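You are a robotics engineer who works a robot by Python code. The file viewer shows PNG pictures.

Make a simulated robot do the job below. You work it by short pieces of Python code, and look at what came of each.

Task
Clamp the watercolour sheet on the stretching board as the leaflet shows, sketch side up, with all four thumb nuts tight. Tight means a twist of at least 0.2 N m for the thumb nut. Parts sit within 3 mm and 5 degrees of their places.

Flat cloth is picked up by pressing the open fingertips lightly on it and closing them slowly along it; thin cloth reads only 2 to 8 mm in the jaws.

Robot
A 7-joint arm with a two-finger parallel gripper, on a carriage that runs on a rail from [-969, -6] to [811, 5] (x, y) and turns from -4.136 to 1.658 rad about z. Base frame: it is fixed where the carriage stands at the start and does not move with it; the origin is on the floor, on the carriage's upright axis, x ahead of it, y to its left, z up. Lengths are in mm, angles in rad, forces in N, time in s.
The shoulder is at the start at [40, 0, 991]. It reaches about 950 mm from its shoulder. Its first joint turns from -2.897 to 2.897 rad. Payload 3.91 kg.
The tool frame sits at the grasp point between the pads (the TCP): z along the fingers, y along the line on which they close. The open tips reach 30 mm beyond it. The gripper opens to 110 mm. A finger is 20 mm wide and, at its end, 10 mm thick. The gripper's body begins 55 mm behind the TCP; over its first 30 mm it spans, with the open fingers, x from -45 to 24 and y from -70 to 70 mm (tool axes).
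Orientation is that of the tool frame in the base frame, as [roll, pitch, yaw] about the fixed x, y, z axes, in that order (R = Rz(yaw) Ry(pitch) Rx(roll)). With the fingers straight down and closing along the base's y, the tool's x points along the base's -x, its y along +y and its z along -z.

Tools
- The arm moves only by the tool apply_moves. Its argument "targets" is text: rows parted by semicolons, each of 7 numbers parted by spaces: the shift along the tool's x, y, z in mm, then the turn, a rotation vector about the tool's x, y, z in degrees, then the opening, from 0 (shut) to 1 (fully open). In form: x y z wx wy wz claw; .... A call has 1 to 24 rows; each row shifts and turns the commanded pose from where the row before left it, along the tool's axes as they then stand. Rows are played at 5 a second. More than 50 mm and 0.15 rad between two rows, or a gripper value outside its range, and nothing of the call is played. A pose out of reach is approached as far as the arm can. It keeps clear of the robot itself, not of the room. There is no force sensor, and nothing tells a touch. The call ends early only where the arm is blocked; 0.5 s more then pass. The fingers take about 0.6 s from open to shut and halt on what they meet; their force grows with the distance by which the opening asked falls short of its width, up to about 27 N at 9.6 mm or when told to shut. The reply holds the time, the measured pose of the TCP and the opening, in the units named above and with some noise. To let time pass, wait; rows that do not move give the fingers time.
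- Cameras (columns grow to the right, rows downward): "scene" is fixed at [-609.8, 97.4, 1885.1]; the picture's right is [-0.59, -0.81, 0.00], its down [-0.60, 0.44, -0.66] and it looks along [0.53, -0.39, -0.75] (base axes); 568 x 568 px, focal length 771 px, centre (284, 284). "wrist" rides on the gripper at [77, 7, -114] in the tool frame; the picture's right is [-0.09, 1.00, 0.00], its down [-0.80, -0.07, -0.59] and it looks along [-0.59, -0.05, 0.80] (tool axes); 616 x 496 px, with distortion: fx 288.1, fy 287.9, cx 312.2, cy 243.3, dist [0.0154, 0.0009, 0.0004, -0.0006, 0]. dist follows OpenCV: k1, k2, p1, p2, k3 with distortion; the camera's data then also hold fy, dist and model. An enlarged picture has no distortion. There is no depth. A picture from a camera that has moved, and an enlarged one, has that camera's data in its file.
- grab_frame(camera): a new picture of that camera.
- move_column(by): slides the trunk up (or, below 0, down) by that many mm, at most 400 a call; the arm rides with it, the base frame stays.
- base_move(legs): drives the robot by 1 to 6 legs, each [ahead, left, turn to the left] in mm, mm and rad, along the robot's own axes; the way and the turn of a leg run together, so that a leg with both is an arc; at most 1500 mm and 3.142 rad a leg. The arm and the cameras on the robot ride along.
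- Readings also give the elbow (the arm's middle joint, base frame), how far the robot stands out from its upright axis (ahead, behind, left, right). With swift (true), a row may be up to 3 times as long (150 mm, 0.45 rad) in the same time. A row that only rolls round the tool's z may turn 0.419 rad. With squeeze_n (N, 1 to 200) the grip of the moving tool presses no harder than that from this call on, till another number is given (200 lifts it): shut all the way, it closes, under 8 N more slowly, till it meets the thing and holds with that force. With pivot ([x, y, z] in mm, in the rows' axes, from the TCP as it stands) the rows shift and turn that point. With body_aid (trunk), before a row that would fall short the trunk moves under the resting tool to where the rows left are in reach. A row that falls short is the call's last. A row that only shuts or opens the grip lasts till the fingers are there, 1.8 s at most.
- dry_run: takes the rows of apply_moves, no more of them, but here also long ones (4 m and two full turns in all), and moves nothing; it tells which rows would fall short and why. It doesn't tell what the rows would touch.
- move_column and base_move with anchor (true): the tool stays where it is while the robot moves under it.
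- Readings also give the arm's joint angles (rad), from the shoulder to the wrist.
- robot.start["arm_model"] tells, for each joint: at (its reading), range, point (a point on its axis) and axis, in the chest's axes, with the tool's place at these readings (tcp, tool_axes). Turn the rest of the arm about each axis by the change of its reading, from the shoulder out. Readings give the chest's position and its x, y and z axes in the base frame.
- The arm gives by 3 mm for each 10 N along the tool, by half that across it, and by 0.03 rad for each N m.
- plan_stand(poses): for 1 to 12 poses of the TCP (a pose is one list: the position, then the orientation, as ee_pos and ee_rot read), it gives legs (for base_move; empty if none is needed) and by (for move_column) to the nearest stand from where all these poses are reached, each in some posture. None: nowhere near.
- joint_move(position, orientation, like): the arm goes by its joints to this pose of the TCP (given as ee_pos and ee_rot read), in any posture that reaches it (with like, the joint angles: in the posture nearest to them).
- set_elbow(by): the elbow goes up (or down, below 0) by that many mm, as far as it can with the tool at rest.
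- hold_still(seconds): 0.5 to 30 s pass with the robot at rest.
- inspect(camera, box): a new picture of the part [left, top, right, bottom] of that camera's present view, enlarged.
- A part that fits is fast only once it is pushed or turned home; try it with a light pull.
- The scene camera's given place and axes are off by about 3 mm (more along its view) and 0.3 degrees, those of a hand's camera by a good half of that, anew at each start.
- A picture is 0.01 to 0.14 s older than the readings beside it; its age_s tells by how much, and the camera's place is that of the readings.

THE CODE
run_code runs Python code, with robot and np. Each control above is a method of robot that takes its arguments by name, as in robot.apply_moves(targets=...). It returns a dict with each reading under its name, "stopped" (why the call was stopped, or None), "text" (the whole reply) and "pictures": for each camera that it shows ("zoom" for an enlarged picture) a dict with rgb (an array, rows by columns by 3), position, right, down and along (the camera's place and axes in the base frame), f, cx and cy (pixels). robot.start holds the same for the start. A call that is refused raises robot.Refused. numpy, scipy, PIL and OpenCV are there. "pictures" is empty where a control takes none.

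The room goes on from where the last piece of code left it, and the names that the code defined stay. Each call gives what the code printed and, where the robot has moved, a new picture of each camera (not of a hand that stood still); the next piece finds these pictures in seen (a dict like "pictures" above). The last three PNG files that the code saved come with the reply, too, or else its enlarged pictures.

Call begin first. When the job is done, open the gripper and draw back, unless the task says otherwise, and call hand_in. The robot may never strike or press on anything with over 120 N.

Request:
begin()

```text
The code runs in /workdir/runs/start0.
time_s: 0.0
ee_pos: [392.0, -239.7, 1062.2]
ee_rot: [-3.141, 0.0, 3.141]
finger_gap: 110.0
joint angles: [0.592, 0.105, -0.007, 1.847, 0.0, 1.192, -0.6]
elbow: [103.3, -46.5, 1364.5]
trunk travel left (down, up): [-436.0, 154.0]
robot x, y, heading: [3.4, 3.2, -0.003]
stands out: [1022.0, 1179.0, 220.0, 310.0]
chest position: [-0.0, 0.3, 990.9]
chest axes: [[1.0, 0.0, 0.0], [0.0, 1.0, 0.0], [0.0, 0.0, 1.0]]
at 0 s; pictures: scene, wrist
```

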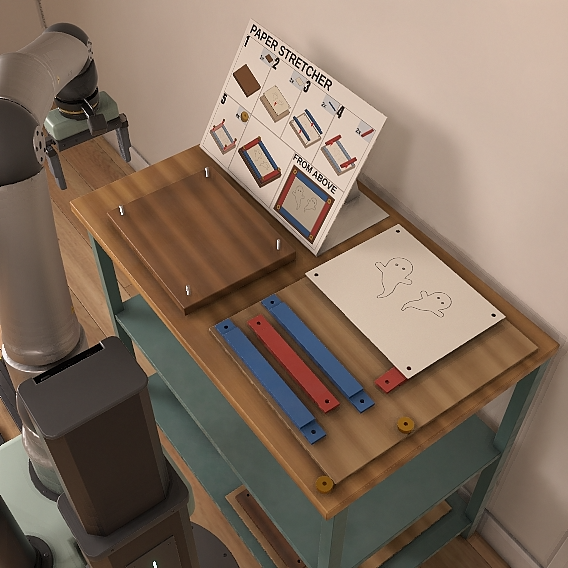

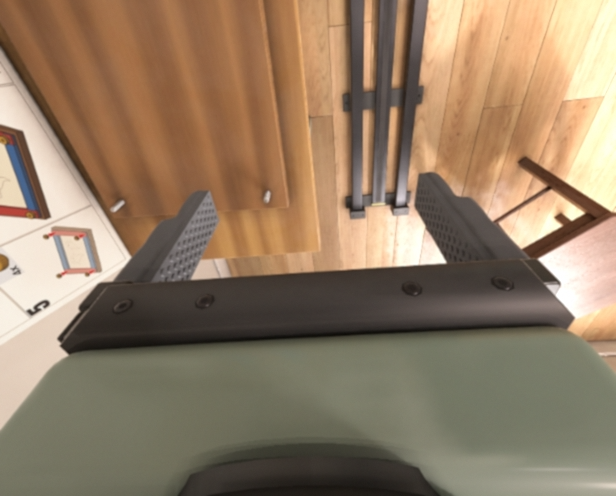

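```python
from PIL import Image
import json
print({k:(v if k!='pictures' else None) for k,v in robot.start.items()})
def save(p,name):
    Image.fromarray(np.asarray(p['rgb']).astype('uint8')).save(name)
r=robot.inspect(camera='scene',box=[195,10,395,260]); save(r['pictures']['zoom'],'a.png')
print({k:v for k,v in r['pictures']['zoom'].items() if k!='rgb'}, r['pictures']['zoom']['rgb'].shape)
r=robot.inspect(camera='scene',box=[200,215,568,525]); save(r['pictures']['zoom'],'b.png')
r=robot.inspect(camera='scene',box=[60,130,320,340]); save(r['pictures']['zoom'],'c.png')
```

```text
{'stopped': None, 'text': 'time_s: 0.0\nee_pos: [392.0, -239.7, 1062.2]\nee_rot: [-3.141, 0.0, 3.141]\nfinger_gap: 110.0\njoint angles: [0.592, 0.105, -0.007, 1.847, 0.0, 1.192, -0.6]\nelbow: [103.3, -46.5, 1364.5]\ntrunk travel left (down, up): [-436.0, 154.0]\nrobot x, y, heading: [3.4, 3.2, -0.003]\nstands out: [1022.0, 1179.0, 220.0, 310.0]\nchest position: [-0.0, 0.3, 990.9]\nchest axes: [[1.0, 0.0, 0.0], [0.0, 1.0, 0.0], [0.0, 0.0, 1.0]]', 'time_s': 0.0, 'ee_pos': [392.0, -239.7, 1062.2], 'ee_rot': [-3.141, 0.0, 3.141], 'finger_gap': 110.0, 'joint angles': [0.592, 0.105, -0.007, 1.847, 0.0, 1.192, -0.6], 'elbow': [103.3, -46.5, 1364.5], 'trunk travel left (down, up)': [-436.0, 154.0], 'robot x, y, heading': [3.4, 3.2, -0.003], 'stands out': [1022.0, 1179.0, 220.0, 310.0], 'chest position': [-0.0, 0.3, 990.9], 'chest axes': [[1.0, 0.0, 0.0], [0.0, 1.0, 0.0], [0.0, 0.0, 1.0]], 'pictures': None, 'arm_model': {'at': [0.59236, 0.1042, -0.00698, 1.84586, 0.0007, 1.19154, -0.5997], 'range': [[-2.86234, 2.86234], [-1.46608, 2.05949], [-2.56563, 2.56563], [0.03491, 2.56563], [-2.86234, 2.86234], [-2.00713, 2.00713], [-3.00197, 3.00197]], 'point': [[40.0, 0.0, -160.0], [40.0, 0.0, 0.0], [49.8, -6.6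, 113.4], [103.8, -43.3, 374.0], [203.8, -111.6, 366.5], [391.5, -239.9, 275.8], [391.5, -239.9, 205.8]], 'axis': [[0.0, 0.0, -1.0], [0.5584, 0.8296, 0.0], [0.0863, -0.0581, 0.9946], [0.5642, 0.8257, -0.0007], [0.7668, -0.5243, -0.3702], [0.5644, 0.8255, -0.0001], [0.0, -0.0001, -1.0]], 'slides': [False, False, False, False, False, False, False], 'tcp': [391.5, -239.9, 70.8], 'tool_axes': [[-1.0, 0.0, 0.0], [0.0, 1.0, -0.0001], [0.0, -0.0001, -1.0]]}}
{'position': array([-609.8,   97.4, 1885.1]), 'right': array([-0.592 , -0.8059,  0.    ]), 'down': array([-0.6044,  0.444 , -0.6615]), 'along': array([ 0.5331, -0.3916, -0.7499]), 'f': 1751.5, 'cx': 259.0, 'cy': 622.5, 'age_s': 0.065} (568, 568, 3)
at 0 s; pictures: a.png, b.png, c.png
```

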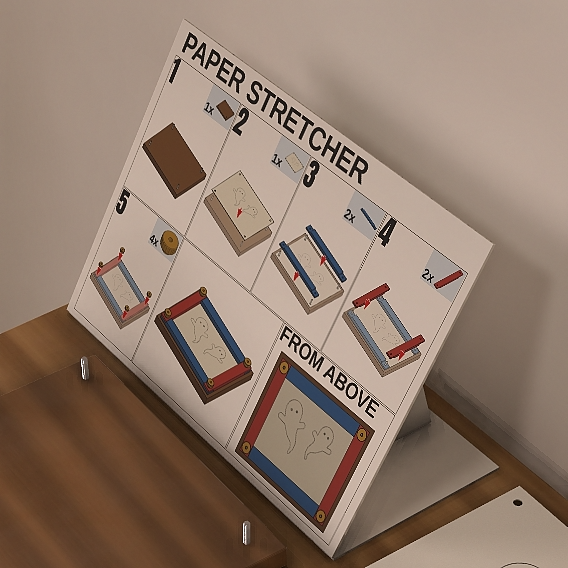

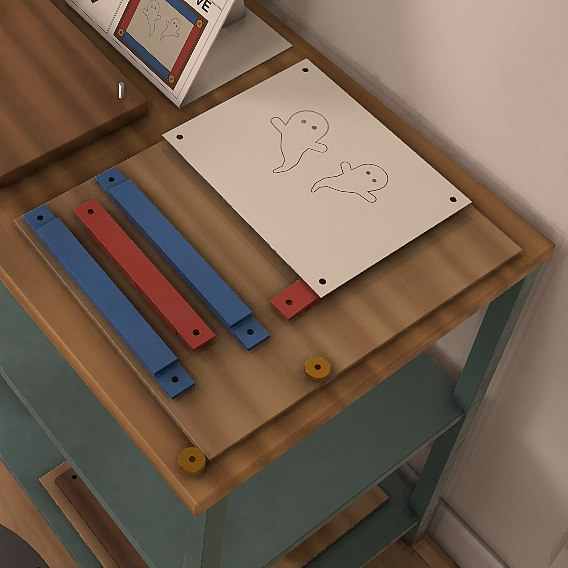

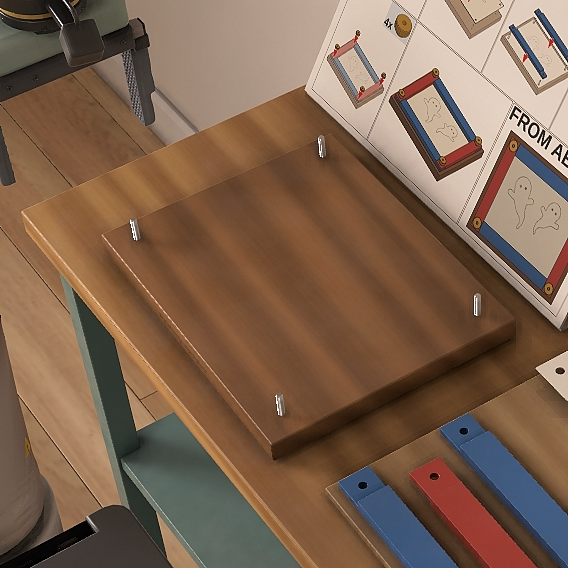

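```python
r=robot.inspect(camera='scene',box=[255,70,380,195]); save(r['pictures']['zoom'],'a.png')
r=robot.inspect(camera='scene',box=[200,85,305,190]); save(r['pictures']['zoom'],'b.png')
r=robot.inspect(camera='scene',box=[260,145,365,250]); save(r['pictures']['zoom'],'c.png')
```

```text
at 0 s; pictures: a.png, b.png, c.png
```

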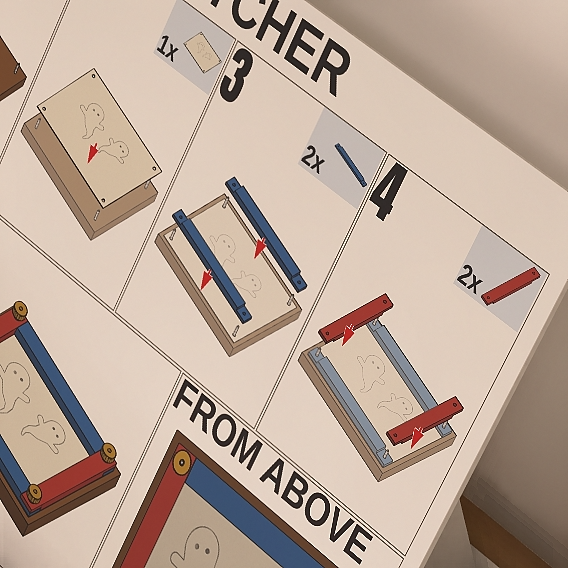

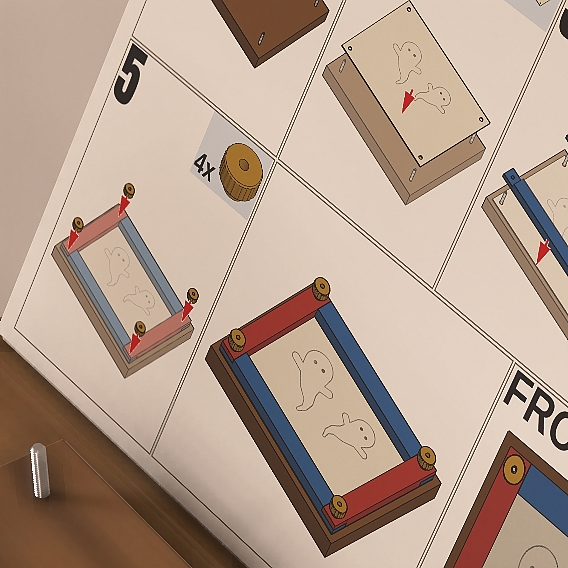

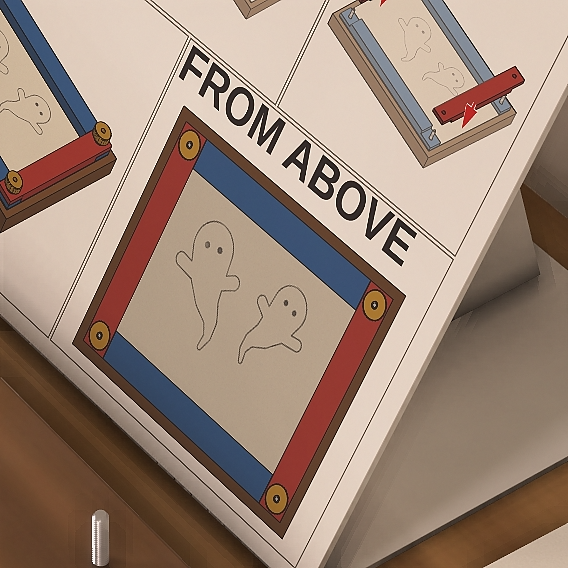

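```python
import cv2
from scipy.spatial.transform import Rotation as Rot
np.set_printoptions(precision=2,suppress=True,linewidth=150)
S0=robot.start['pictures'] if robot.start.get('pictures') else None
print(S0.keys() if S0 else None)
for k in S0: print(k,{a:b for a,b in S0[k].items() if a!='rgb'})
def ray(p,u,v):
    if 'dist' in p and p['dist'] is not None:
        K=np.array([[p['f'],0,p['cx']],[0,p.get('fy',p['f']),p['cy']],[0,0,1.]])
        x,y=cv2.undistortPoints(np.array([[[u,v]]],float),K,np.array(p['dist'],float))[0,0]
    else:
        x,y=(u-p['cx'])/p['f'],(v-p['cy'])/p['f']
    d=np.array(p['along'])+x*np.array(p['right'])+y*np.array(p['down'])
    return np.array(p['position'],float),d/np.linalg.norm(d)
def onz(p,u,v,z):
    o,d=ray(p,u,v); return o+d*(z-o[2])/d[2]
def proj(p,X):
    X=np.atleast_2d(np.array(X,float))-np.array(p['position'])
    c=np.stack([X@np.array(p['right']),X@np.array(p['down']),X@np.array(p['along'])],1)
    K=np.array([[p['f'],0,p['cx']],[0,p.get('fy',p['f']),p['cy']],[0,0,1.]])
    dist=np.array(p['dist'],float) if p.get('dist') is not None else np.zeros(5)
    return cv2.projectPoints(c,np.zeros(3),np.zeros(3),K,dist)[0][:,0].squeeze()
def tri(obs):
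    A=np.zeros((3,3));b=np.zeros(3)
    rs=[ray(*o) for o in obs]
    for o,d in rs:
        M=np.eye(3)-np.outer(d,d);A+=M;b+=M@o
    X=np.linalg.solve(A,b)
    return X,[np.linalg.norm(np.cross(X-o,d)) for o,d in rs]
sc=S0['scene'];w=S0['wrist']
print(tri([(sc,121,206),(w,268,191)]))
print(tri([(sc,207,168),(w,123,201)]))
```

```text
dict_keys(['scene', 'wrist'])
scene {'position': array([-609.8,   97.4, 1885.1]), 'right': array([-0.59, -0.81,  0.  ]), 'down': array([-0.6 ,  0.44, -0.66]), 'along': array([ 0.53, -0.39, -0.75]), 'f': 770.9, 'cx': 284.0, 'cy': 284.0, 'age_s': 0.065}
wrist {'position': array([ 315.5, -233.2, 1178.1]), 'right': array([0.09, 1.  , 0.  ]), 'down': array([ 0.8 , -0.07,  0.59]), 'along': array([ 0.59, -0.05, -0.8 ]), 'f': 288.1, 'cx': 312.2, 'cy': 243.3, 'fy': 287.9, 'dist': array([ 0.02,  0.  ,  0.  , -0.  ,  0.  ]), 'model': 'radial', 'age_s': 0.063}
(array([ 464.07, -299.33,  865.75]), [np.float64(0.4781252584503554), np.float64(0.478125258450363)])
(array([ 475.65, -499.13,  845.77]), [np.float64(6.7623873061486295), np.float64(6.762387306148862)])
at 0 s; pictures: none, as the robot has not moved
```

```python
print(tri([(sc,207,168),(w,112,210)]))
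for n,(u,v,z) in dict(s1=(121,206,866),s2=(207,168,866),s3=(278,239,866),s4=(188,286,866),
   sh1=(316,273,835),sh2=(398,231,835),sh3=(494,316,835),sh4=(409,369,835),
   b1a=(226,328,825),b1b=(313,432,825),r1a=(259,324,825),r1b=(327,402,825),b2a=(272,303,825),b2b=(362,402,825),r2=(387,382,825),
   n1=(406,424,830),n2=(324,484,825),t1=(70,203,815),t2=(329,516,815),t3=(560,345,815),lf1=(200,146,815),lf2=(316,255,815)).items():
    print(n,onz(sc,u,v,z))
print(robot.start['arm_model'])
```

```text
(array([ 480.94, -506.83,  848.52]), [np.float64(1.7882902949024628), np.float64(1.7882902949023416)])
s1 [ 463.7 -299.7  866. ]
s2 [ 460.72 -494.78  866.  ]
s3 [ 211.15 -491.81  866.  ]
s4 [ 210.85 -295.93  866.  ]
sh1 [ 123.61 -514.38  835.  ]
sh2 [ 116.35 -709.53  835.  ]
sh3 [-141.4  -703.26  835.  ]
sh4 [-137.01 -506.65  835.  ]
b1a [ 121.21 -313.94  825.  ]
b1b [-132.52 -309.62  825.  ]
r1a [  94.39 -365.49  825.  ]
r1b [-102.18 -361.67  825.  ]
b2a [ 119.92 -411.91  825.  ]
b2b [-135.66 -407.24  825.  ]
r2 [-130.38 -465.49  825.  ]
n1 [-210.03 -434.38  830.  ]
n2 [-212.25 -268.68  825.  ]
t1 [ 586.98 -240.01  815.  ]
t2 [-252.73 -246.55  815.  ]
t3 [-245.22 -762.95  815.  ]
lf1 [ 586.24 -552.08  815.  ]
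lf2 [ 174.33 -554.62  815.  ]
{'at': [0.59236, 0.1042, -0.00698, 1.84586, 0.0007, 1.19154, -0.5997], 'range': [[-2.86234, 2.86234], [-1.46608, 2.05949], [-2.56563, 2.56563], [0.03491, 2.56563], [-2.86234, 2.86234], [-2.00713, 2.00713], [-3.00197, 3.00197]], 'point': [[40.0, 0.0, -160.0], [40.0, 0.0, 0.0], [49.8, -6.6, 113.4], [103.8, -43.3, 374.0], [203.8, -111.6, 366.5], [391.5, -239.9, 275.8], [391.5, -239.9, 205.8]], 'axis': [[0.0, 0.0, -1.0], [0.5584, 0.8296, 0.0], [0.0863, -0.0581, 0.9946], [0.5642, 0.8257, -0.0007], [0.7668, -0.5243, -0.3702], [0.5644, 0.8255, -0.0001], [0.0, -0.0001, -1.0]], 'slides': [False, False, False, False, False, False, False], 'tcp': [391.5, -239.9, 70.8], 'tool_axes': [[-1.0, 0.0, 0.0], [0.0, 1.0, -0.0001], [0.0, -0.0001, -1.0]]}
at 0 s; pictures: none, as the robot has not moved
```

```python
def Rm(rpy): return Rot.from_euler('xyz',rpy).as_matrix()
def rpy(R): return Rot.from_matrix(R).as_euler('xyz')
last=dict(robot.start)
def upd(r):
    global last
    last=r; return r
def pose(): return np.array(last['ee_pos'],float),Rm(last['ee_rot'])
def Rdown(yaw_deg,tilt=0,roll=0):
    # yaw_deg: direction of tool x (camera side) in base; tilt about tool y, roll about tool x
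    a=np.radians(yaw_deg); x=np.array([np.cos(a),np.sin(a),0]); z=np.array([0,0,-1.]); y=np.cross(z,x)
    return np.stack([x,y,z],1)@Rot.from_euler('y',tilt,degrees=True).as_matrix()@Rot.from_euler('x',roll,degrees=True).as_matrix()
def rows_to(p0,R0,p1,R1,claw,step=40,astep=7.5,n=None):
    rv=Rot.from_matrix(R0.T@R1).as_rotvec()
    if n is None: n=max(1,int(np.ceil(max(np.linalg.norm(p1-p0)/step,np.degrees(np.linalg.norm(rv))/astep))))
    rows=[];R=R0.copy()
    for i in range(n):
        d=R.T@((p1-p0)/n)
        rows.append(list(d)+list(np.degrees(rv/n))+[claw]); R=R@Rot.from_rotvec(rv/n).as_matrix()
    return rows
def txt(rows): return '; '.join(' '.join('%.4f'%v for v in r) for r in rows)
def show(r=None):
    r=r or last
    print('t',r['time_s'],'pos',r['ee_pos'],'rot',r['ee_rot'],'gap',r['finger_gap'],'q',r['joint angles'],'stop',r['stopped'])
p,R=pose()
tgt=np.array([0,-420,1080.]);Rt=Rdown(90)
rows=rows_to(p,R,tgt,Rt,1)
d=robot.dry_run(targets=txt(rows));print(d['text'])
```

```text
every row is in reach
at 0 s; pictures: scene, wrist
```

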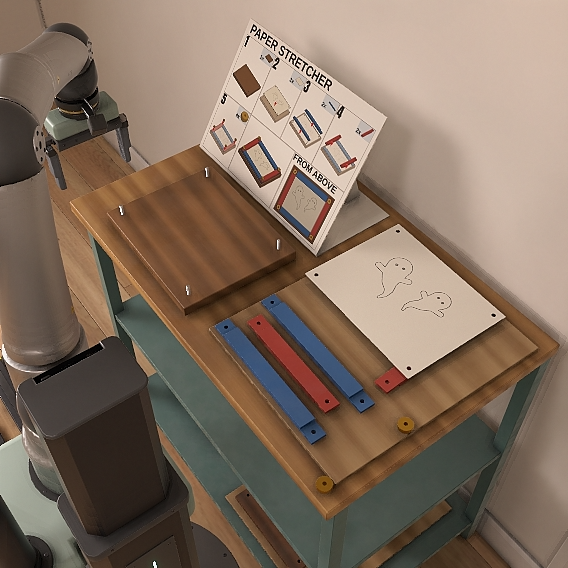

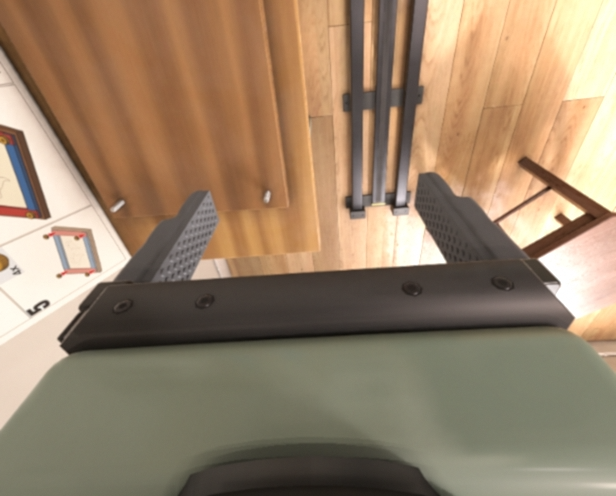

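```python
cmd={'p':pose()[0],'R':pose()[1],'claw':1.0}
def play(rows,**kw):
    r=None
    for i in range(0,len(rows),24):
        r=upd(robot.apply_moves(targets=txt(rows[i:i+24]),**kw))
        if r['stopped']: print('STOPPED',r['stopped']); break
    return r
def goto(p1,R1=None,claw=None,step=40,astep=7.5,n=None,frm='meas',quiet=False,**kw):
    p0,R0=pose() if frm=='meas' else (cmd['p'],cmd['R'])
    p1=np.array(p1,float); R1=cmd['R'] if R1 is None else R1
    claw=cmd['claw'] if claw is None else claw
    r=play(rows_to(p0,R0,p1,R1,claw,step,astep,n),**kw)
    cmd.update(p=p1,R=R1,claw=claw)
    p,R=pose()
    if not quiet: print('t',r['time_s'],'pos',p,'err',p-p1,'aerr',np.degrees(Rot.from_matrix(R@R1.T).as_rotvec()),'gap',r['finger_gap'],'q',r['joint angles'])
    return r
r=goto(tgt,Rt)
print(r['text'])
```

```text
t 3.0 pos [  -1.3 -420.9 1082.1] err [-1.3 -0.9  2.1] aerr [0.11 0.03 0.07] gap 110.0 q [1.117, 0.101, -0.593, 1.812, 0.059, 1.246, -0.159]
time_s: 3.0
ee_pos: [-1.3, -420.9, 1082.1]
ee_rot: [-3.141, -0.002, 1.572]
finger_gap: 110.0
joint angles: [1.117, 0.101, -0.593, 1.812, 0.059, 1.246, -0.159]
elbow: [54.6, -70.7, 1366.0]
joints allow a turn about the tool's z of: [3.142, -2.793]
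trunk travel left (down, up): [-436.0, 154.0]
robot x, y, heading: [3.4, 3.2, -0.003]
stands out: [1022.0, 1179.0, 220.0, 466.0]
chest position: [-0.0, 0.2, 990.9]
chest axes: [[1.0, 0.0, 0.0], [0.0, 1.0, 0.0001], [0.0, -0.0001, 1.0]]
at 3 s; pictures: scene, wrist
```

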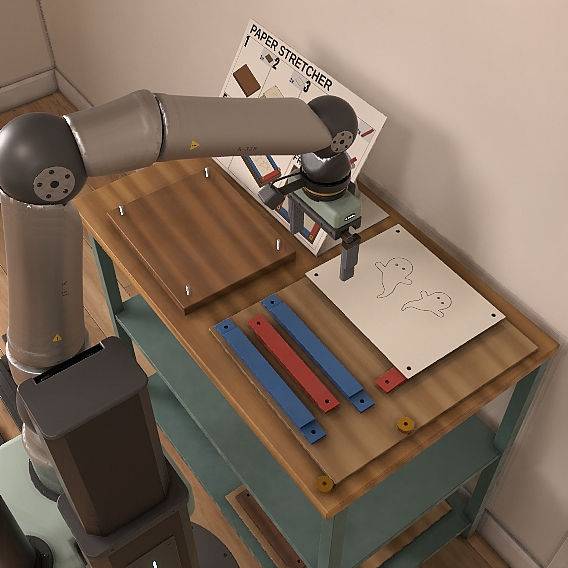

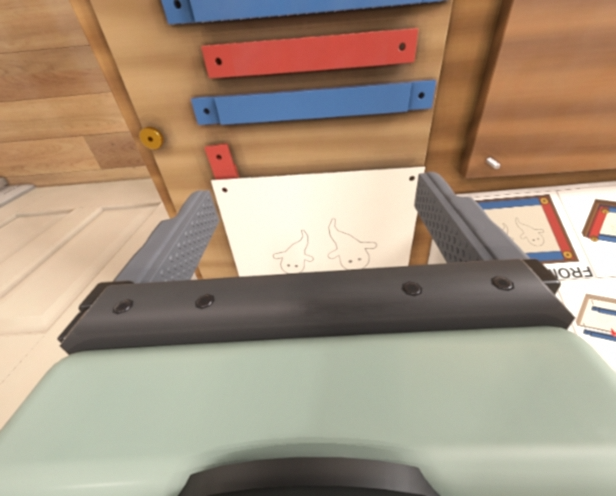

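```python
W1=seen['wrist']
r=robot.inspect(camera='scene',box=[360,310,460,410]); save(r['pictures']['zoom'],'a.png')
r=robot.inspect(camera='scene',box=[290,235,390,335]); save(r['pictures']['zoom'],'b.png')
r=robot.inspect(camera='wrist',box=[130,0,460,270]); save(r['pictures']['zoom'],'c.png'); Z1=r['pictures']['zoom']; print(Z1['rgb'].shape)
```

```text
(500, 616, 3)
at 3 s; pictures: a.png, b.png, c.png
```

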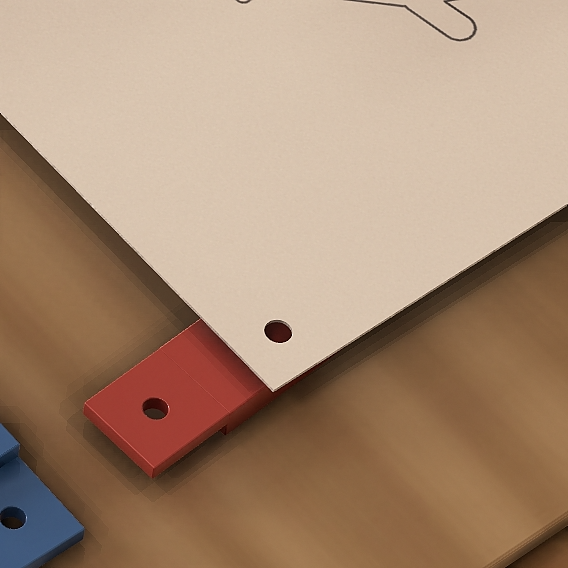

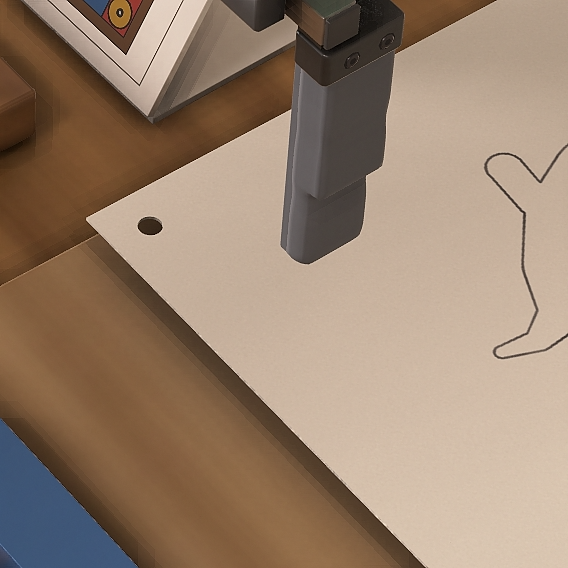

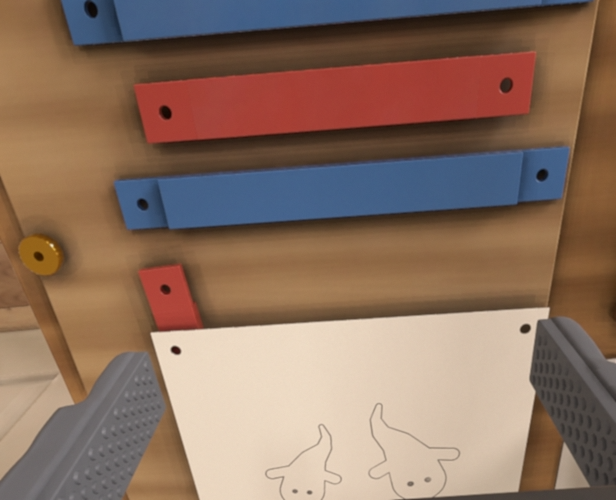

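```python
def zoom(cam,box): return robot.inspect(camera=cam,box=[int(round(b)) for b in box])['pictures']['zoom']
def zoom_at(cam,X,half=48,base=None):
    base=base or robot.grab_frame(camera=cam)['pictures'][cam]
    u,v=proj(base,X); H,Wd=base['rgb'].shape[:2]
    hx=half*Wd/H
    u=np.clip(u,hx,Wd-hx);v=np.clip(v,half,H-half)
    return zoom(cam,[u-hx,v-half,u+hx,v+half])
def darkblob(p,u,v,r=25,frac=0.5):
    g=np.asarray(p['rgb']).astype(float).max(2); g=cv2.GaussianBlur(g,(0,0),1)
    u0,v0=max(0,int(u-r)),max(0,int(v-r)); s=g[v0:int(v+r),u0:int(u+r)]
    lo=np.percentile(s,0.5);hi=np.median(s)
    m=(s<lo+(hi-lo)*frac).astype('uint8')
    n,lab,st,cen=cv2.connectedComponentsWithStats(m)
    best=min(range(1,n),key=lambda i:np.hypot(cen[i][0]+u0-u,cen[i][1]+v0-v)+(1e3 if st[i,4]<6 else 0))
    c=max(cv2.findContours((lab==best).astype('uint8'),cv2.RETR_EXTERNAL,cv2.CHAIN_APPROX_NONE)[0],key=len)
    M=cv2.moments(cv2.convexHull(c))
    return M['m10']/M['m00']+u0,M['m01']/M['m00']+v0
ZS=zoom('scene',[200,215,568,525]); save(ZS,'a.png')
pairs=dict(sh_near_p=((179,137),(525,328)),sh_near_m=((322,281),(176,350)),red2=((289,302),(165,289)),b2m=((250,332),(142,204)),b2p=((111,180),(542,174)),r1m=((196,332),(166,112)),r1p=((91,211),(506,85)),b1m=((175,379),(91,8)),n1=((317,367),(39,256)))
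for k,(a,b) in pairs.items():
    try:
        a2=darkblob(ZS,*a,r=8);b2=darkblob(Z1,*b,r=12)
    except Exception as e: a2,b2=a,b
    print(k,np.round(a2,1),np.round(b2,1),tri([(ZS,*a2),(Z1,*b2)]))
```

```text
sh_near_p [179.3 136.5] [524.9 328.2] (array([ 128.34, -518.07,  824.02]), [np.float64(0.7188449241874412), np.float64(0.7188449241874939)])
sh_near_m [322.2 280.9] [175.5 349.9] (array([-131.58, -511.75,  826.93]), [np.float64(0.4764852149082175), np.float64(0.47648521490833146)])
red2 [288.5 302. ] [165.1 288.8] (array([-128.31, -467.03,  821.9 ]), [np.float64(0.395642350837007), np.float64(0.39564235083702487)])
b2m [249.6 331.6] [142.6 203.6] (array([-129.53, -412.03,  815.97]), [np.float64(0.5456917589154883), np.float64(0.5456917589153029)])
b2p [111.  179.1] [541.8 174.3] (array([ 129.04, -416.95,  815.51]), [np.float64(0.9102390992326017), np.float64(0.910239099232502)])
r1m [195.6 332. ] [165.2 112. ] (array([ -98.99, -362.94,  822.21]), [np.float64(0.5909533920856872), np.float64(0.5909533920856974)])
r1p [ 90.1 211.1] [505.9  84.9] (array([  99.79, -366.67,  822.48]), [np.float64(0.8745514854365213), np.float64(0.8745514854365338)])
b1m [174.5 379. ] [90.9  8.2] (array([-127.8 , -312.71,  816.67]), [np.float64(0.7270696766014672), np.float64(0.7270696766014936)])
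n1 [317.3 366.8] [ 38.3 255.9] (array([-206.93, -436.68,  824.36]), [np.float64(0.4222143173936642), np.float64(0.4222143173935334)])
at 3 s; pictures: a.png
```

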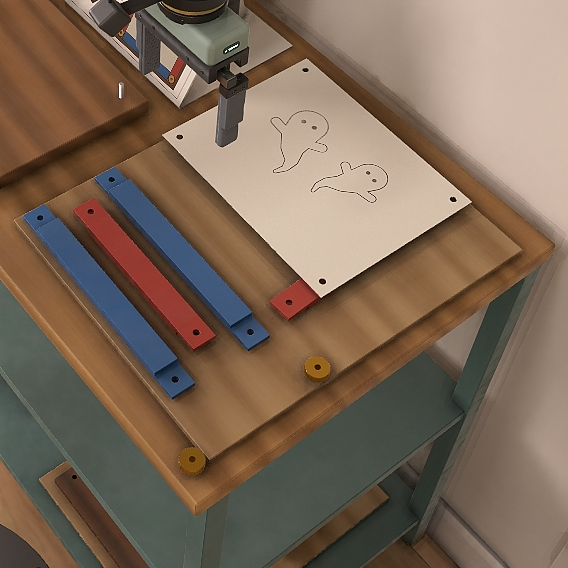

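```python
for i in range(3):
    r=play([[0,0,0,0,0,0,1]]); show()
r=upd(robot.hold_still(seconds=1)); show()
p,R=pose()
rows=rows_to(p,R,np.array([0,-440,900.]),Rdown(90,-55),1)
print(robot.dry_run(targets=txt(rows))['text'])
z=zoom('scene',[250,150,380,290]);save(z,'a.png')
```

```text
t 3.3 pos [-1.1, -421.0, 1082.1] rot [3.141, 0.0, 1.575] gap 110.0 q [1.117, 0.101, -0.593, 1.812, 0.059, 1.246, -0.159] stop None
t 3.6 pos [-1.0, -420.9, 1082.1] rot [3.141, 0.0, 1.575] gap 110.0 q [1.117, 0.101, -0.593, 1.812, 0.059, 1.246, -0.159] stop None
t 3.9 pos [-1.0, -420.9, 1082.1] rot [3.141, 0.0, 1.575] gap 110.0 q [1.117, 0.101, -0.593, 1.812, 0.059, 1.246, -0.159] stop None
t 4.9 pos [-1.0, -420.9, 1082.1] rot [3.141, 0.0, 1.575] gap 110.0 q [1.117, 0.101, -0.593, 1.812, 0.059, 1.246, -0.159] stop None
would fall short: row 8 (row 8: joint 4 at its end (1 is at the shoulder); short by 11.0 mm and 0.07 rad; the last pose is in reach with the trunk moved by -50.0 mm; with body_aid the robot looks for a place from which the rows are in reach)
at 5 s; pictures: scene, wrist, a.png
```

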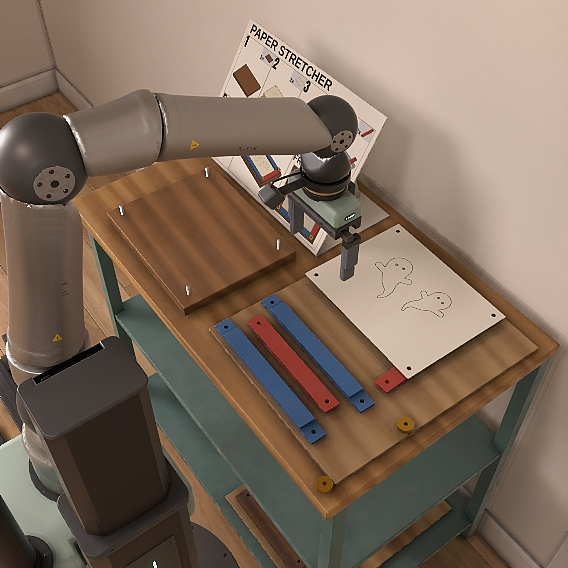

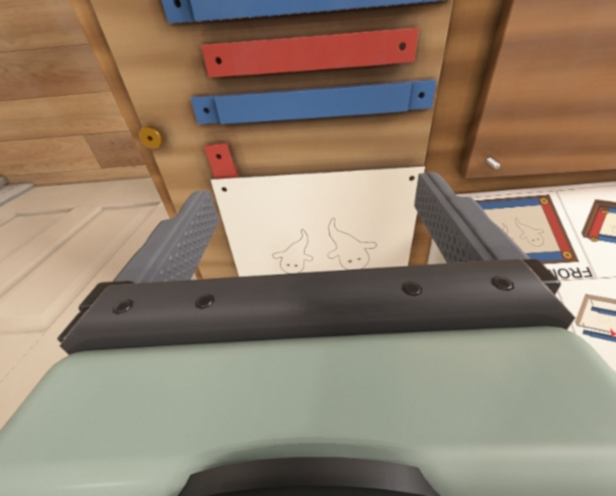

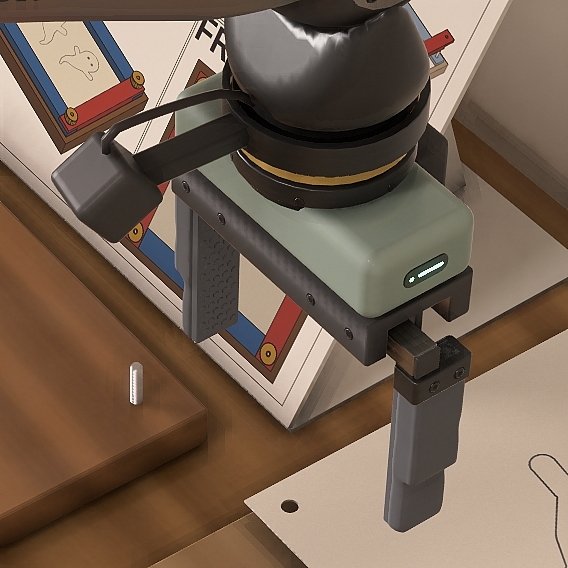

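```python
AM=robot.start['arm_model']
q0=np.array(AM['at']);PT=np.array(AM['point']);AX=np.array(AM['axis']);AX/=np.linalg.norm(AX,axis=1)[:,None];RNG=np.array(AM['range'])
def fk(q,chest=None,cR=None,allp=False):
    chest=np.array(last['chest position']) if chest is None else np.array(chest,float)
    cR=np.array(last['chest axes']).T if cR is None else cR
    R=np.eye(3);t=np.zeros(3);pts=[]
    for i in range(7):
        pts.append(chest+cR@(R@PT[i]+t))
        Ri=Rot.from_rotvec(AX[i]*(q[i]-q0[i])).as_matrix()
        t=t+R@(PT[i]-Ri@PT[i]);R=R@Ri
    p=chest+cR@(R@np.array(AM['tcp'])+t);Rt=cR@R@np.array(AM['tool_axes']).T
    return (p,Rt,pts) if allp else (p,Rt)
print(fk(last['joint angles']))
r=upd(robot.move_column(by=-100)); print(r['text'])
cmd['p']=cmd['p']+[0,0,-100]
p,R=pose()
rows=rows_to(p,R,np.array([0,-440,900.]),Rdown(90,-55),1)
print(robot.dry_run(targets=txt(rows))['text'])
```

```text
(array([  -1.26, -420.83, 1081.75]), array([[-0.,  1., -0.],
       [ 1.,  0., -0.],
       [-0., -0., -1.]]))
time_s: 6.7
ee_pos: [-0.8, -420.8, 981.8]
ee_rot: [3.141, 0.0, 1.575]
finger_gap: 110.0
joint angles: [1.154, 0.098, -0.552, 1.812, 0.054, 1.246, -0.152]
elbow: [51.2, -72.3, 1268.3]
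trunk travel left (down, up): [-336.0, 254.0]
robot x, y, heading: [3.4, 3.2, -0.003]
stands out: [1022.0, 1179.0, 220.0, 466.0]
chest position: [0.0, -1.0, 891.7]
chest axes: [[1.0, 0.0, 0.0], [0.0, 1.0, 0.0], [0.0, 0.0, 1.0]]
every row is in reach
at 7 s; pictures: scene, wrist
```

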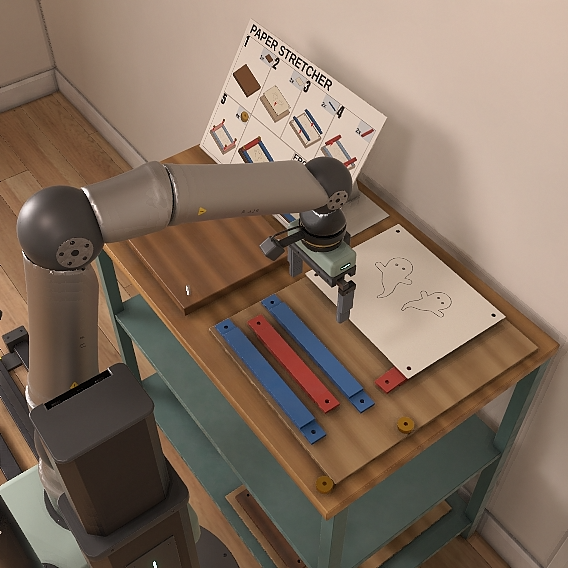

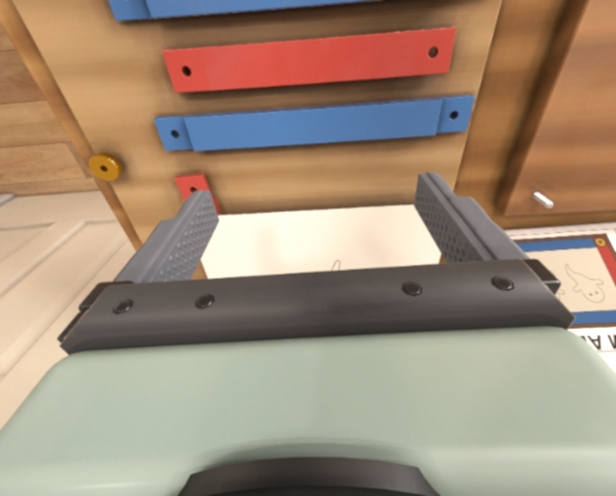

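```python
W2=seen['wrist']
r=goto([0,-440,900.],Rdown(90,-55))
def rot180(p,name): Image.fromarray(np.asarray(p['rgb']).astype('uint8')[::-1,::-1]).save(name)
z=zoom('wrist',[110,20,510,260]);rot180(z,'a.png')
```

```text
t 8.8 pos [  -0.8 -439.8  898.8] err [-0.8  0.2 -1.2] aerr [-0.23 -0.05 -0.37] gap 110.0 q [0.531, -0.124, -1.136, 2.512, -0.021, -0.276, -0.12]
at 9 s; pictures: scene, wrist, a.png
```

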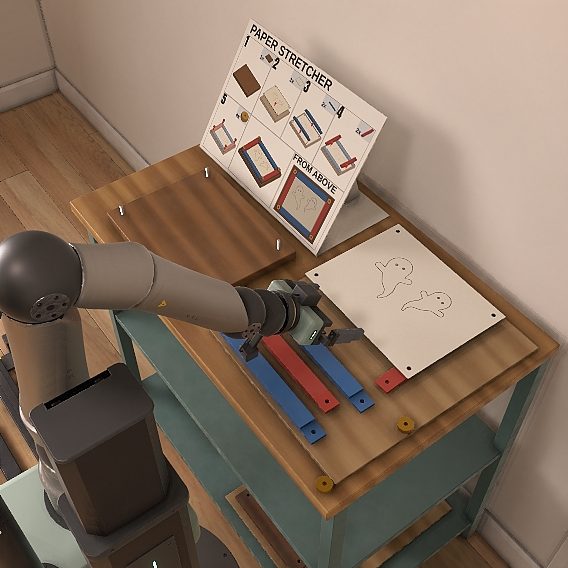

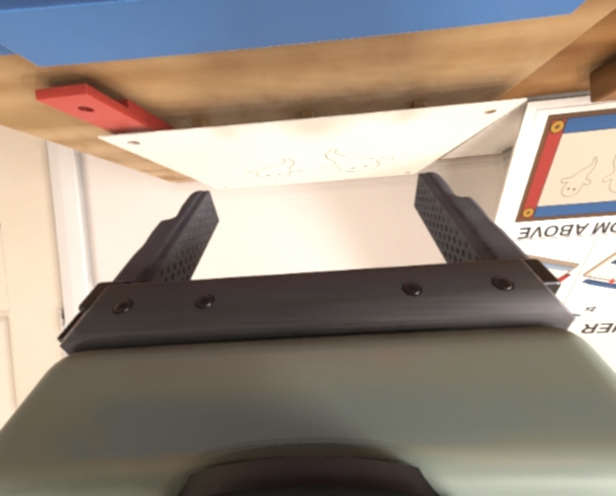

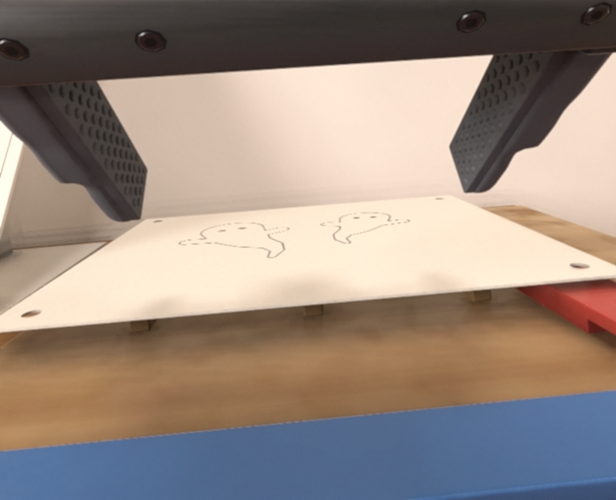

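```python
L1=zoom('wrist',[110,20,510,260])
r=goto([0,-440,878.],Rdown(90,-55))
L2a=zoom('wrist',[80,80,290,220]);rot180(L2a,'a.png')
L2b=zoom('wrist',[240,70,450,210]);rot180(L2b,'b.png')
L2c=zoom('wrist',[400,60,610,200]);rot180(L2c,'c.png')
```

```text
t 9.5 pos [   0.4 -441.3  880.2] err [ 0.4 -1.3  2.2] aerr [0.17 0.38 0.1 ] gap 110.0 q [0.272, 0.01, -1.445, 2.534, -0.351, -0.37, 0.248]
at 9 s; pictures: scene, wrist, a.png, b.png, c.png
```

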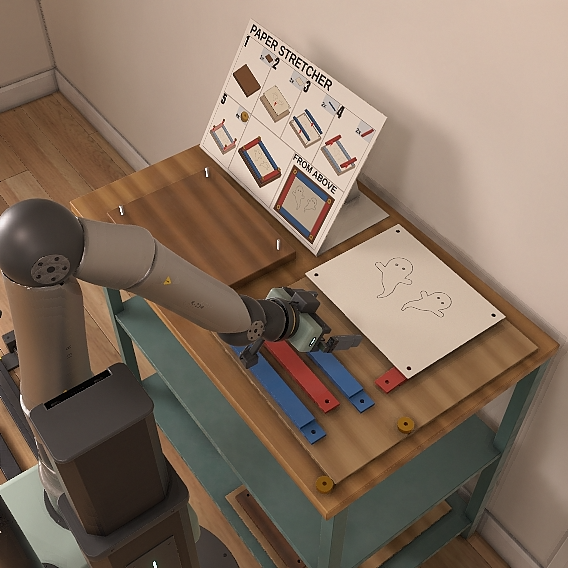

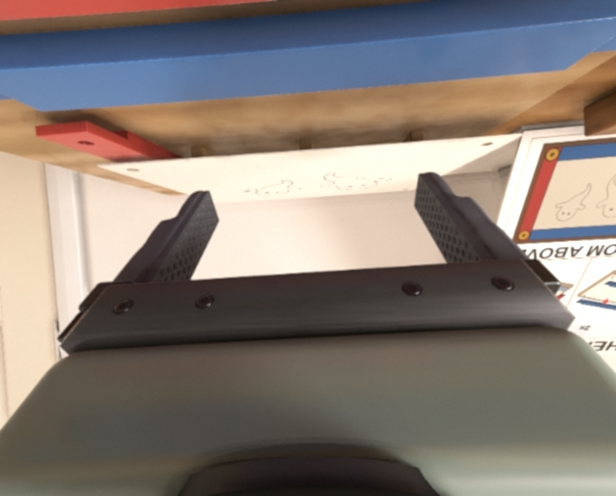

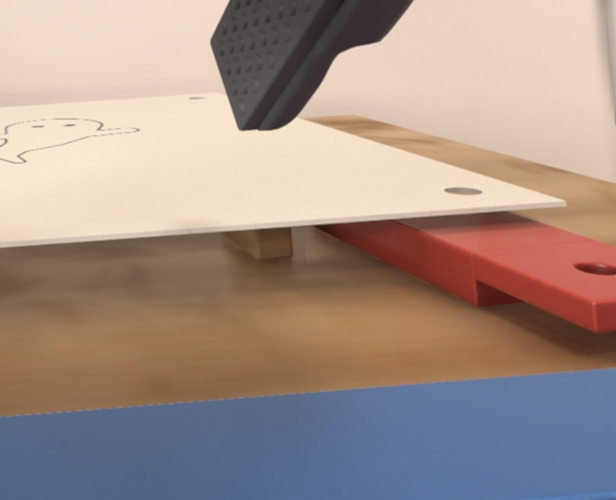

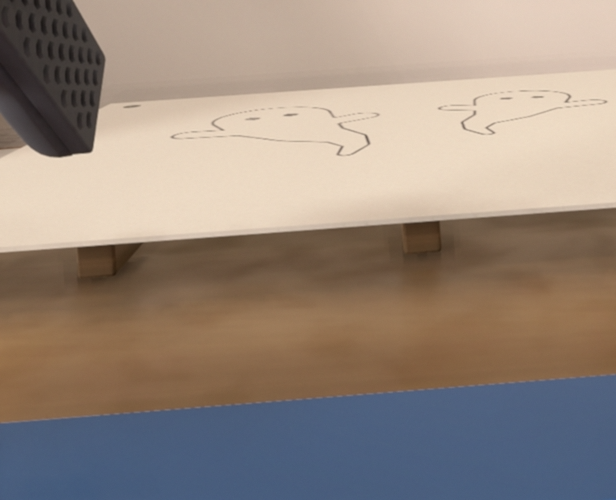

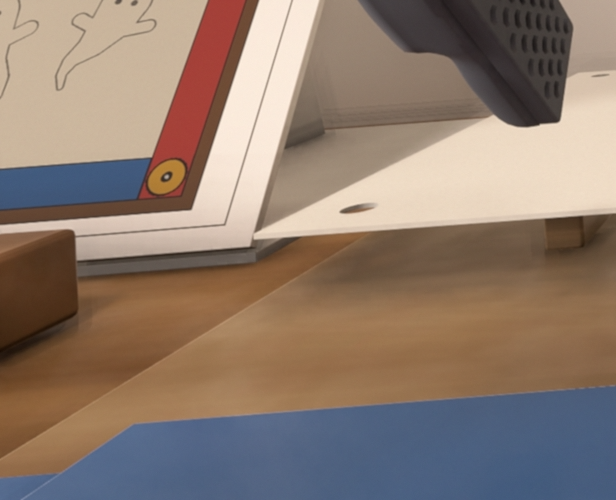

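```python
r=goto([0,-440,930.],Rdown(90,-55),frm='cmd')
r=goto([20,-430,1000.],Rdown(90,0),frm='cmd')
r=goto([380,-400,1010.],Rdown(90,-30),frm='cmd')
z=zoom('wrist',[60,0,560,290]);rot180(z,'a.png')
```

```text
t 10.3 pos [   0.2 -439.1  929.5] err [ 0.2  0.9 -0.5] aerr [0.17 0.42 0.05] gap 110.0 q [0.815, -0.187, -0.829, 2.468, 0.194, -0.157, -0.347]
t 12.7 pos [  20.9 -429.4 1001.3] err [0.9 0.6 1.3] aerr [0.29 0.44 0.07] gap 110.0 q [1.494, 0.099, -0.129, 1.74, 0.007, 1.306, -0.052]
t 15.1 pos [ 380.6 -399.1 1010.2] err [0.6 0.9 0.2] aerr [ 0.32  0.03 -0.01] gap 110.0 q [0.99, 0.164, 0.309, 1.717, -0.538, 0.988, 1.114]
at 15 s; pictures: scene, wrist, a.png
```

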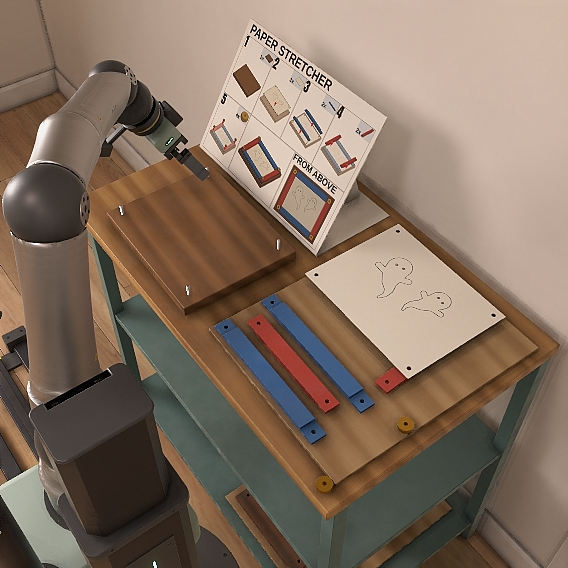

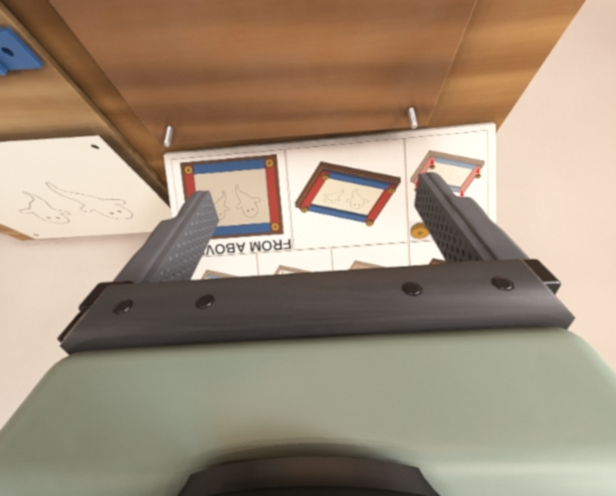

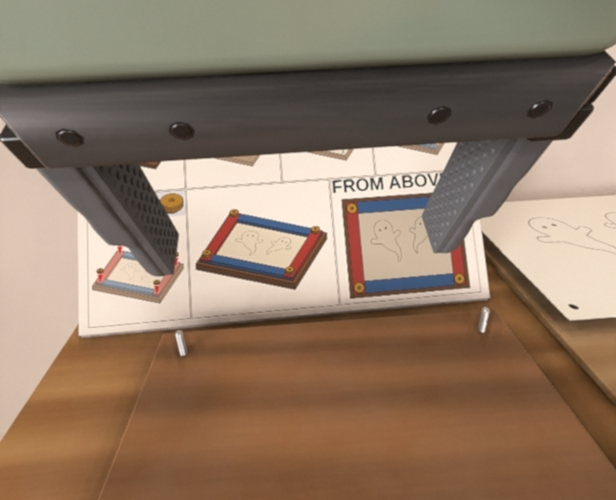

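```python
def grab(cam): return robot.grab_frame(camera=cam)['pictures'][cam]
def mosaic(ims,name,cols=2,size=None):
    ims=[np.asarray(i['rgb'] if isinstance(i,dict) else i).astype('uint8') for i in ims]
    if size: ims=[cv2.resize(i,size,interpolation=cv2.INTER_AREA) for i in ims]
    h=max(i.shape[0] for i in ims);w=max(i.shape[1] for i in ims)
    rows=(len(ims)+cols-1)//cols
    M=np.zeros((rows*h,cols*w,3),'uint8')
    for k,i in enumerate(ims): M[(k//cols)*h:(k//cols)*h+i.shape[0],(k%cols)*w:(k%cols)*w+i.shape[1]]=i
    Image.fromarray(M).save(name)
def crop(p,X,h=80,up=2):
    u,v=proj(p,X);u=int(round(u));v=int(round(v))
    im=cv2.copyMakeBorder(np.asarray(p['rgb']).astype('uint8'),h+200,h+200,h+200,h+200,cv2.BORDER_CONSTANT)
    return cv2.resize(im[v+200:v+200+2*h,u+200:u+200+2*h],None,fx=up,fy=up,interpolation=cv2.INTER_CUBIC)
ST={'np':[475,-302,852.],'fp':[473,-502,852.],'fm':[215,-499,852.],'nm':[217,-299,852.]}
wb=grab('wrist');sb=grab('scene')
zs=[zoom_at('wrist',ST[k],41,wb) for k in ('fp','fm')]+[zoom_at('scene',ST[k],47,sb) for k in ('fp','fm','np','nm')]
print([(z['f'],z['rgb'].shape) for z in zs])
mosaic([crop(z,ST[k],100) for z,k in zip(zs,('fp','fm','fp','fm','np','nm'))],'a.png',3)
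p,R=pose();pf,Rf=fk(last['joint angles']);print(p-pf,np.degrees(Rot.from_matrix(R@Rf.T).as_rotvec()))
print(R.T@(wb['position']-p),R.T@wb['right'],R.T@wb['down'],R.T@wb['along'])
```

```text
[(1746.0, (500, 616, 3)), (1762.8, (500, 616, 3)), (4658.1, (568, 568, 3)), (4658.1, (568, 568, 3)), (4658.1, (568, 568, 3)), (4658.1, (568, 568, 3))]
[ 1.03  0.58 -1.3 ] [ 0.03 -0.11 -0.01]
[  75.88    6.96 -115.88] [-0.09  1.   -0.  ] [-0.8  -0.07 -0.59] [-0.59 -0.05  0.8 ]
at 15 s; pictures: a.png
```

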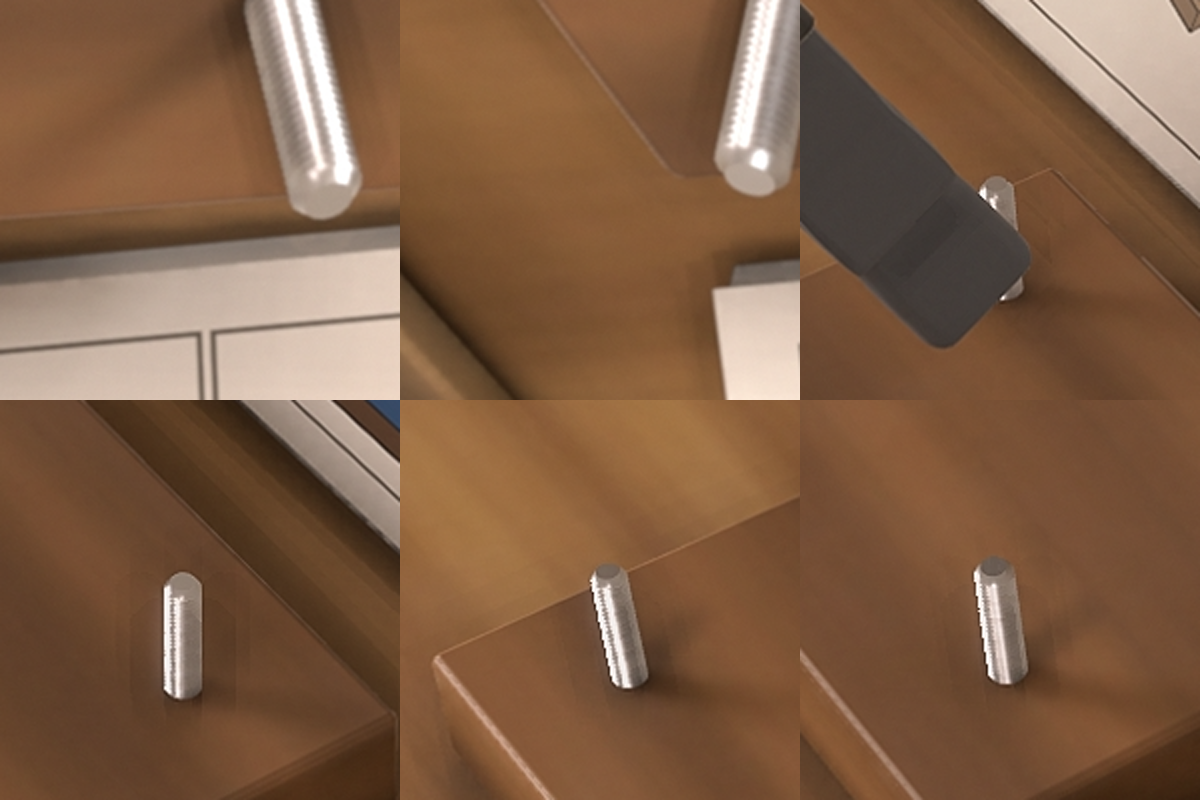

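```python
np.set_printoptions(precision=3,suppress=True,linewidth=160)
F={'S_np':[475,-302,858.],'S_fp':[473,-504,858.],'S_fm':[215,-503,858.],'S_nm':[217,-300,858.],
 'H_np':[128.3,-518,825.],'H_nm':[-131.6,-511.8,825.],'H_fp':[123.5,-718,825.],'H_fm':[-136.4,-711.8,825.],
 'r2':[-128.3,-467,822.],'b2m':[-129.5,-412,816.],'b2p':[129,-417,816.],'r1m':[-99,-363,822.],'r1p':[99.8,-366.7,822.],'b1m':[-127.8,-312.7,816.],'b1p':[131,-317,816.],
 'n1':[-206.9,-436.7,824.],'n2':[-214,-268,820.]}
def camR(p): return np.stack([p['right'],p['down'],p['along']],1)
def visible(wb,X):
    c=camR(wb).T@(np.array(X)-wb['position'])
    if c[2]<40: return False
    u,v=proj(wb,X)
    if not(12<u<604 and 12<v<250): return False
    if v>165 and (90<u<228 or 405<u<550): return False
    return True
VIEWS=[]
def collect(names=None):
    upd(robot.hold_still(seconds=0.5))
    wb=grab('wrist'); v=dict(p=pose()[0],R=pose()[1],q=last['joint angles'],chest=last['chest position'],cax=last['chest axes'],wb=wb,z={})
    for k,X in F.items():
        if (names is None or k in names) and visible(wb,X): v['z'][k]=zoom_at('wrist',X,41,wb)
    VIEWS.append(v)
    pf,Rf=fk(v['q'])
    print(list(v['z']),'\n  cam in meas tool',v['R'].T@(wb['position']-v['p']),'in fk tool',Rf.T@(wb['position']-pf),
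      np.degrees(Rot.from_matrix(v['R'].T@camR(wb)).as_rotvec()),np.degrees(Rot.from_matrix(Rf.T@camR(wb)).as_rotvec()))
    return v
collect()
for P,Rr in [([340,-370,1020],Rdown(90,15)),([330,-400,1000],Rdown(135,10)),([330,-410,990],Rdown(180,0)),([200,-410,990],Rdown(180,-10))]:
    goto(P,Rr,frm='cmd');collect()
```

```text
['S_fp', 'S_fm', 'H_np', 'H_fm'] 
  cam in meas tool [  75.967    6.994 -115.918] in fk tool [  77.315    7.814 -114.381] [-27.667 -30.089  91.483] [-27.467 -30.08   91.512]
t 17.2 pos [ 340.5 -370.  1022.8] err [0.5 0.  2.8] aerr [ 0.127 -0.198  0.359] gap 110.0 q [1.18, 0.339, 0.305, 1.403, 0.07, 1.62, 0.681]
['S_np', 'S_nm', 'b1p'] 
  cam in meas tool [  78.263    6.432 -113.239] in fk tool [  79.587    6.484 -114.296] [-27.573 -30.12   91.541] [-27.65  -30.08   91.496]
t 19.4 pos [ 331.4 -399.8 1003.5] err [1.4 0.2 3.5] aerr [0.036 0.083 0.224] gap 110.0 q [1.232, 0.382, 0.415, 1.398, -0.159, 1.569, -0.033]
['H_np', 'b2p'] 
  cam in meas tool [  77.409    6.441 -114.259] in fk tool [  77.614    8.709 -115.661] [-27.684 -30.155  91.451] [-27.607 -30.115  91.492]
t 21.7 pos [ 330.5 -410.6  990.5] err [ 0.5 -0.6  0.5] aerr [ 0.034 -0.    -0.034] gap 110.0 q [1.389, 0.328, 0.565, 1.522, -0.178, 1.342, -0.808]
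[] 
  cam in meas tool [  75.219    7.172 -113.796] in fk tool [  74.98     8.587 -113.64 ] [-27.539 -30.128  91.489] [-27.589 -30.148  91.461]
t 23.5 pos [ 199.7 -410.7  993.3] err [-0.3 -0.7  3.3] aerr [ 0.09  -0.027  0.05 ] gap 110.0 q [1.703, 0.11, 0.463, 1.77, 0.127, 1.22, -1.286]
['S_fm', 'S_nm'] 
  cam in meas tool [  76.254    6.253 -114.317] in fk tool [  76.888    8.065 -114.   ] [-27.667 -30.13   91.562] [-27.584 -30.158  91.597]
at 24 s; pictures: scene, wrist, 064_zoom.png, 071_zoom.png, 072_zoom.png
```

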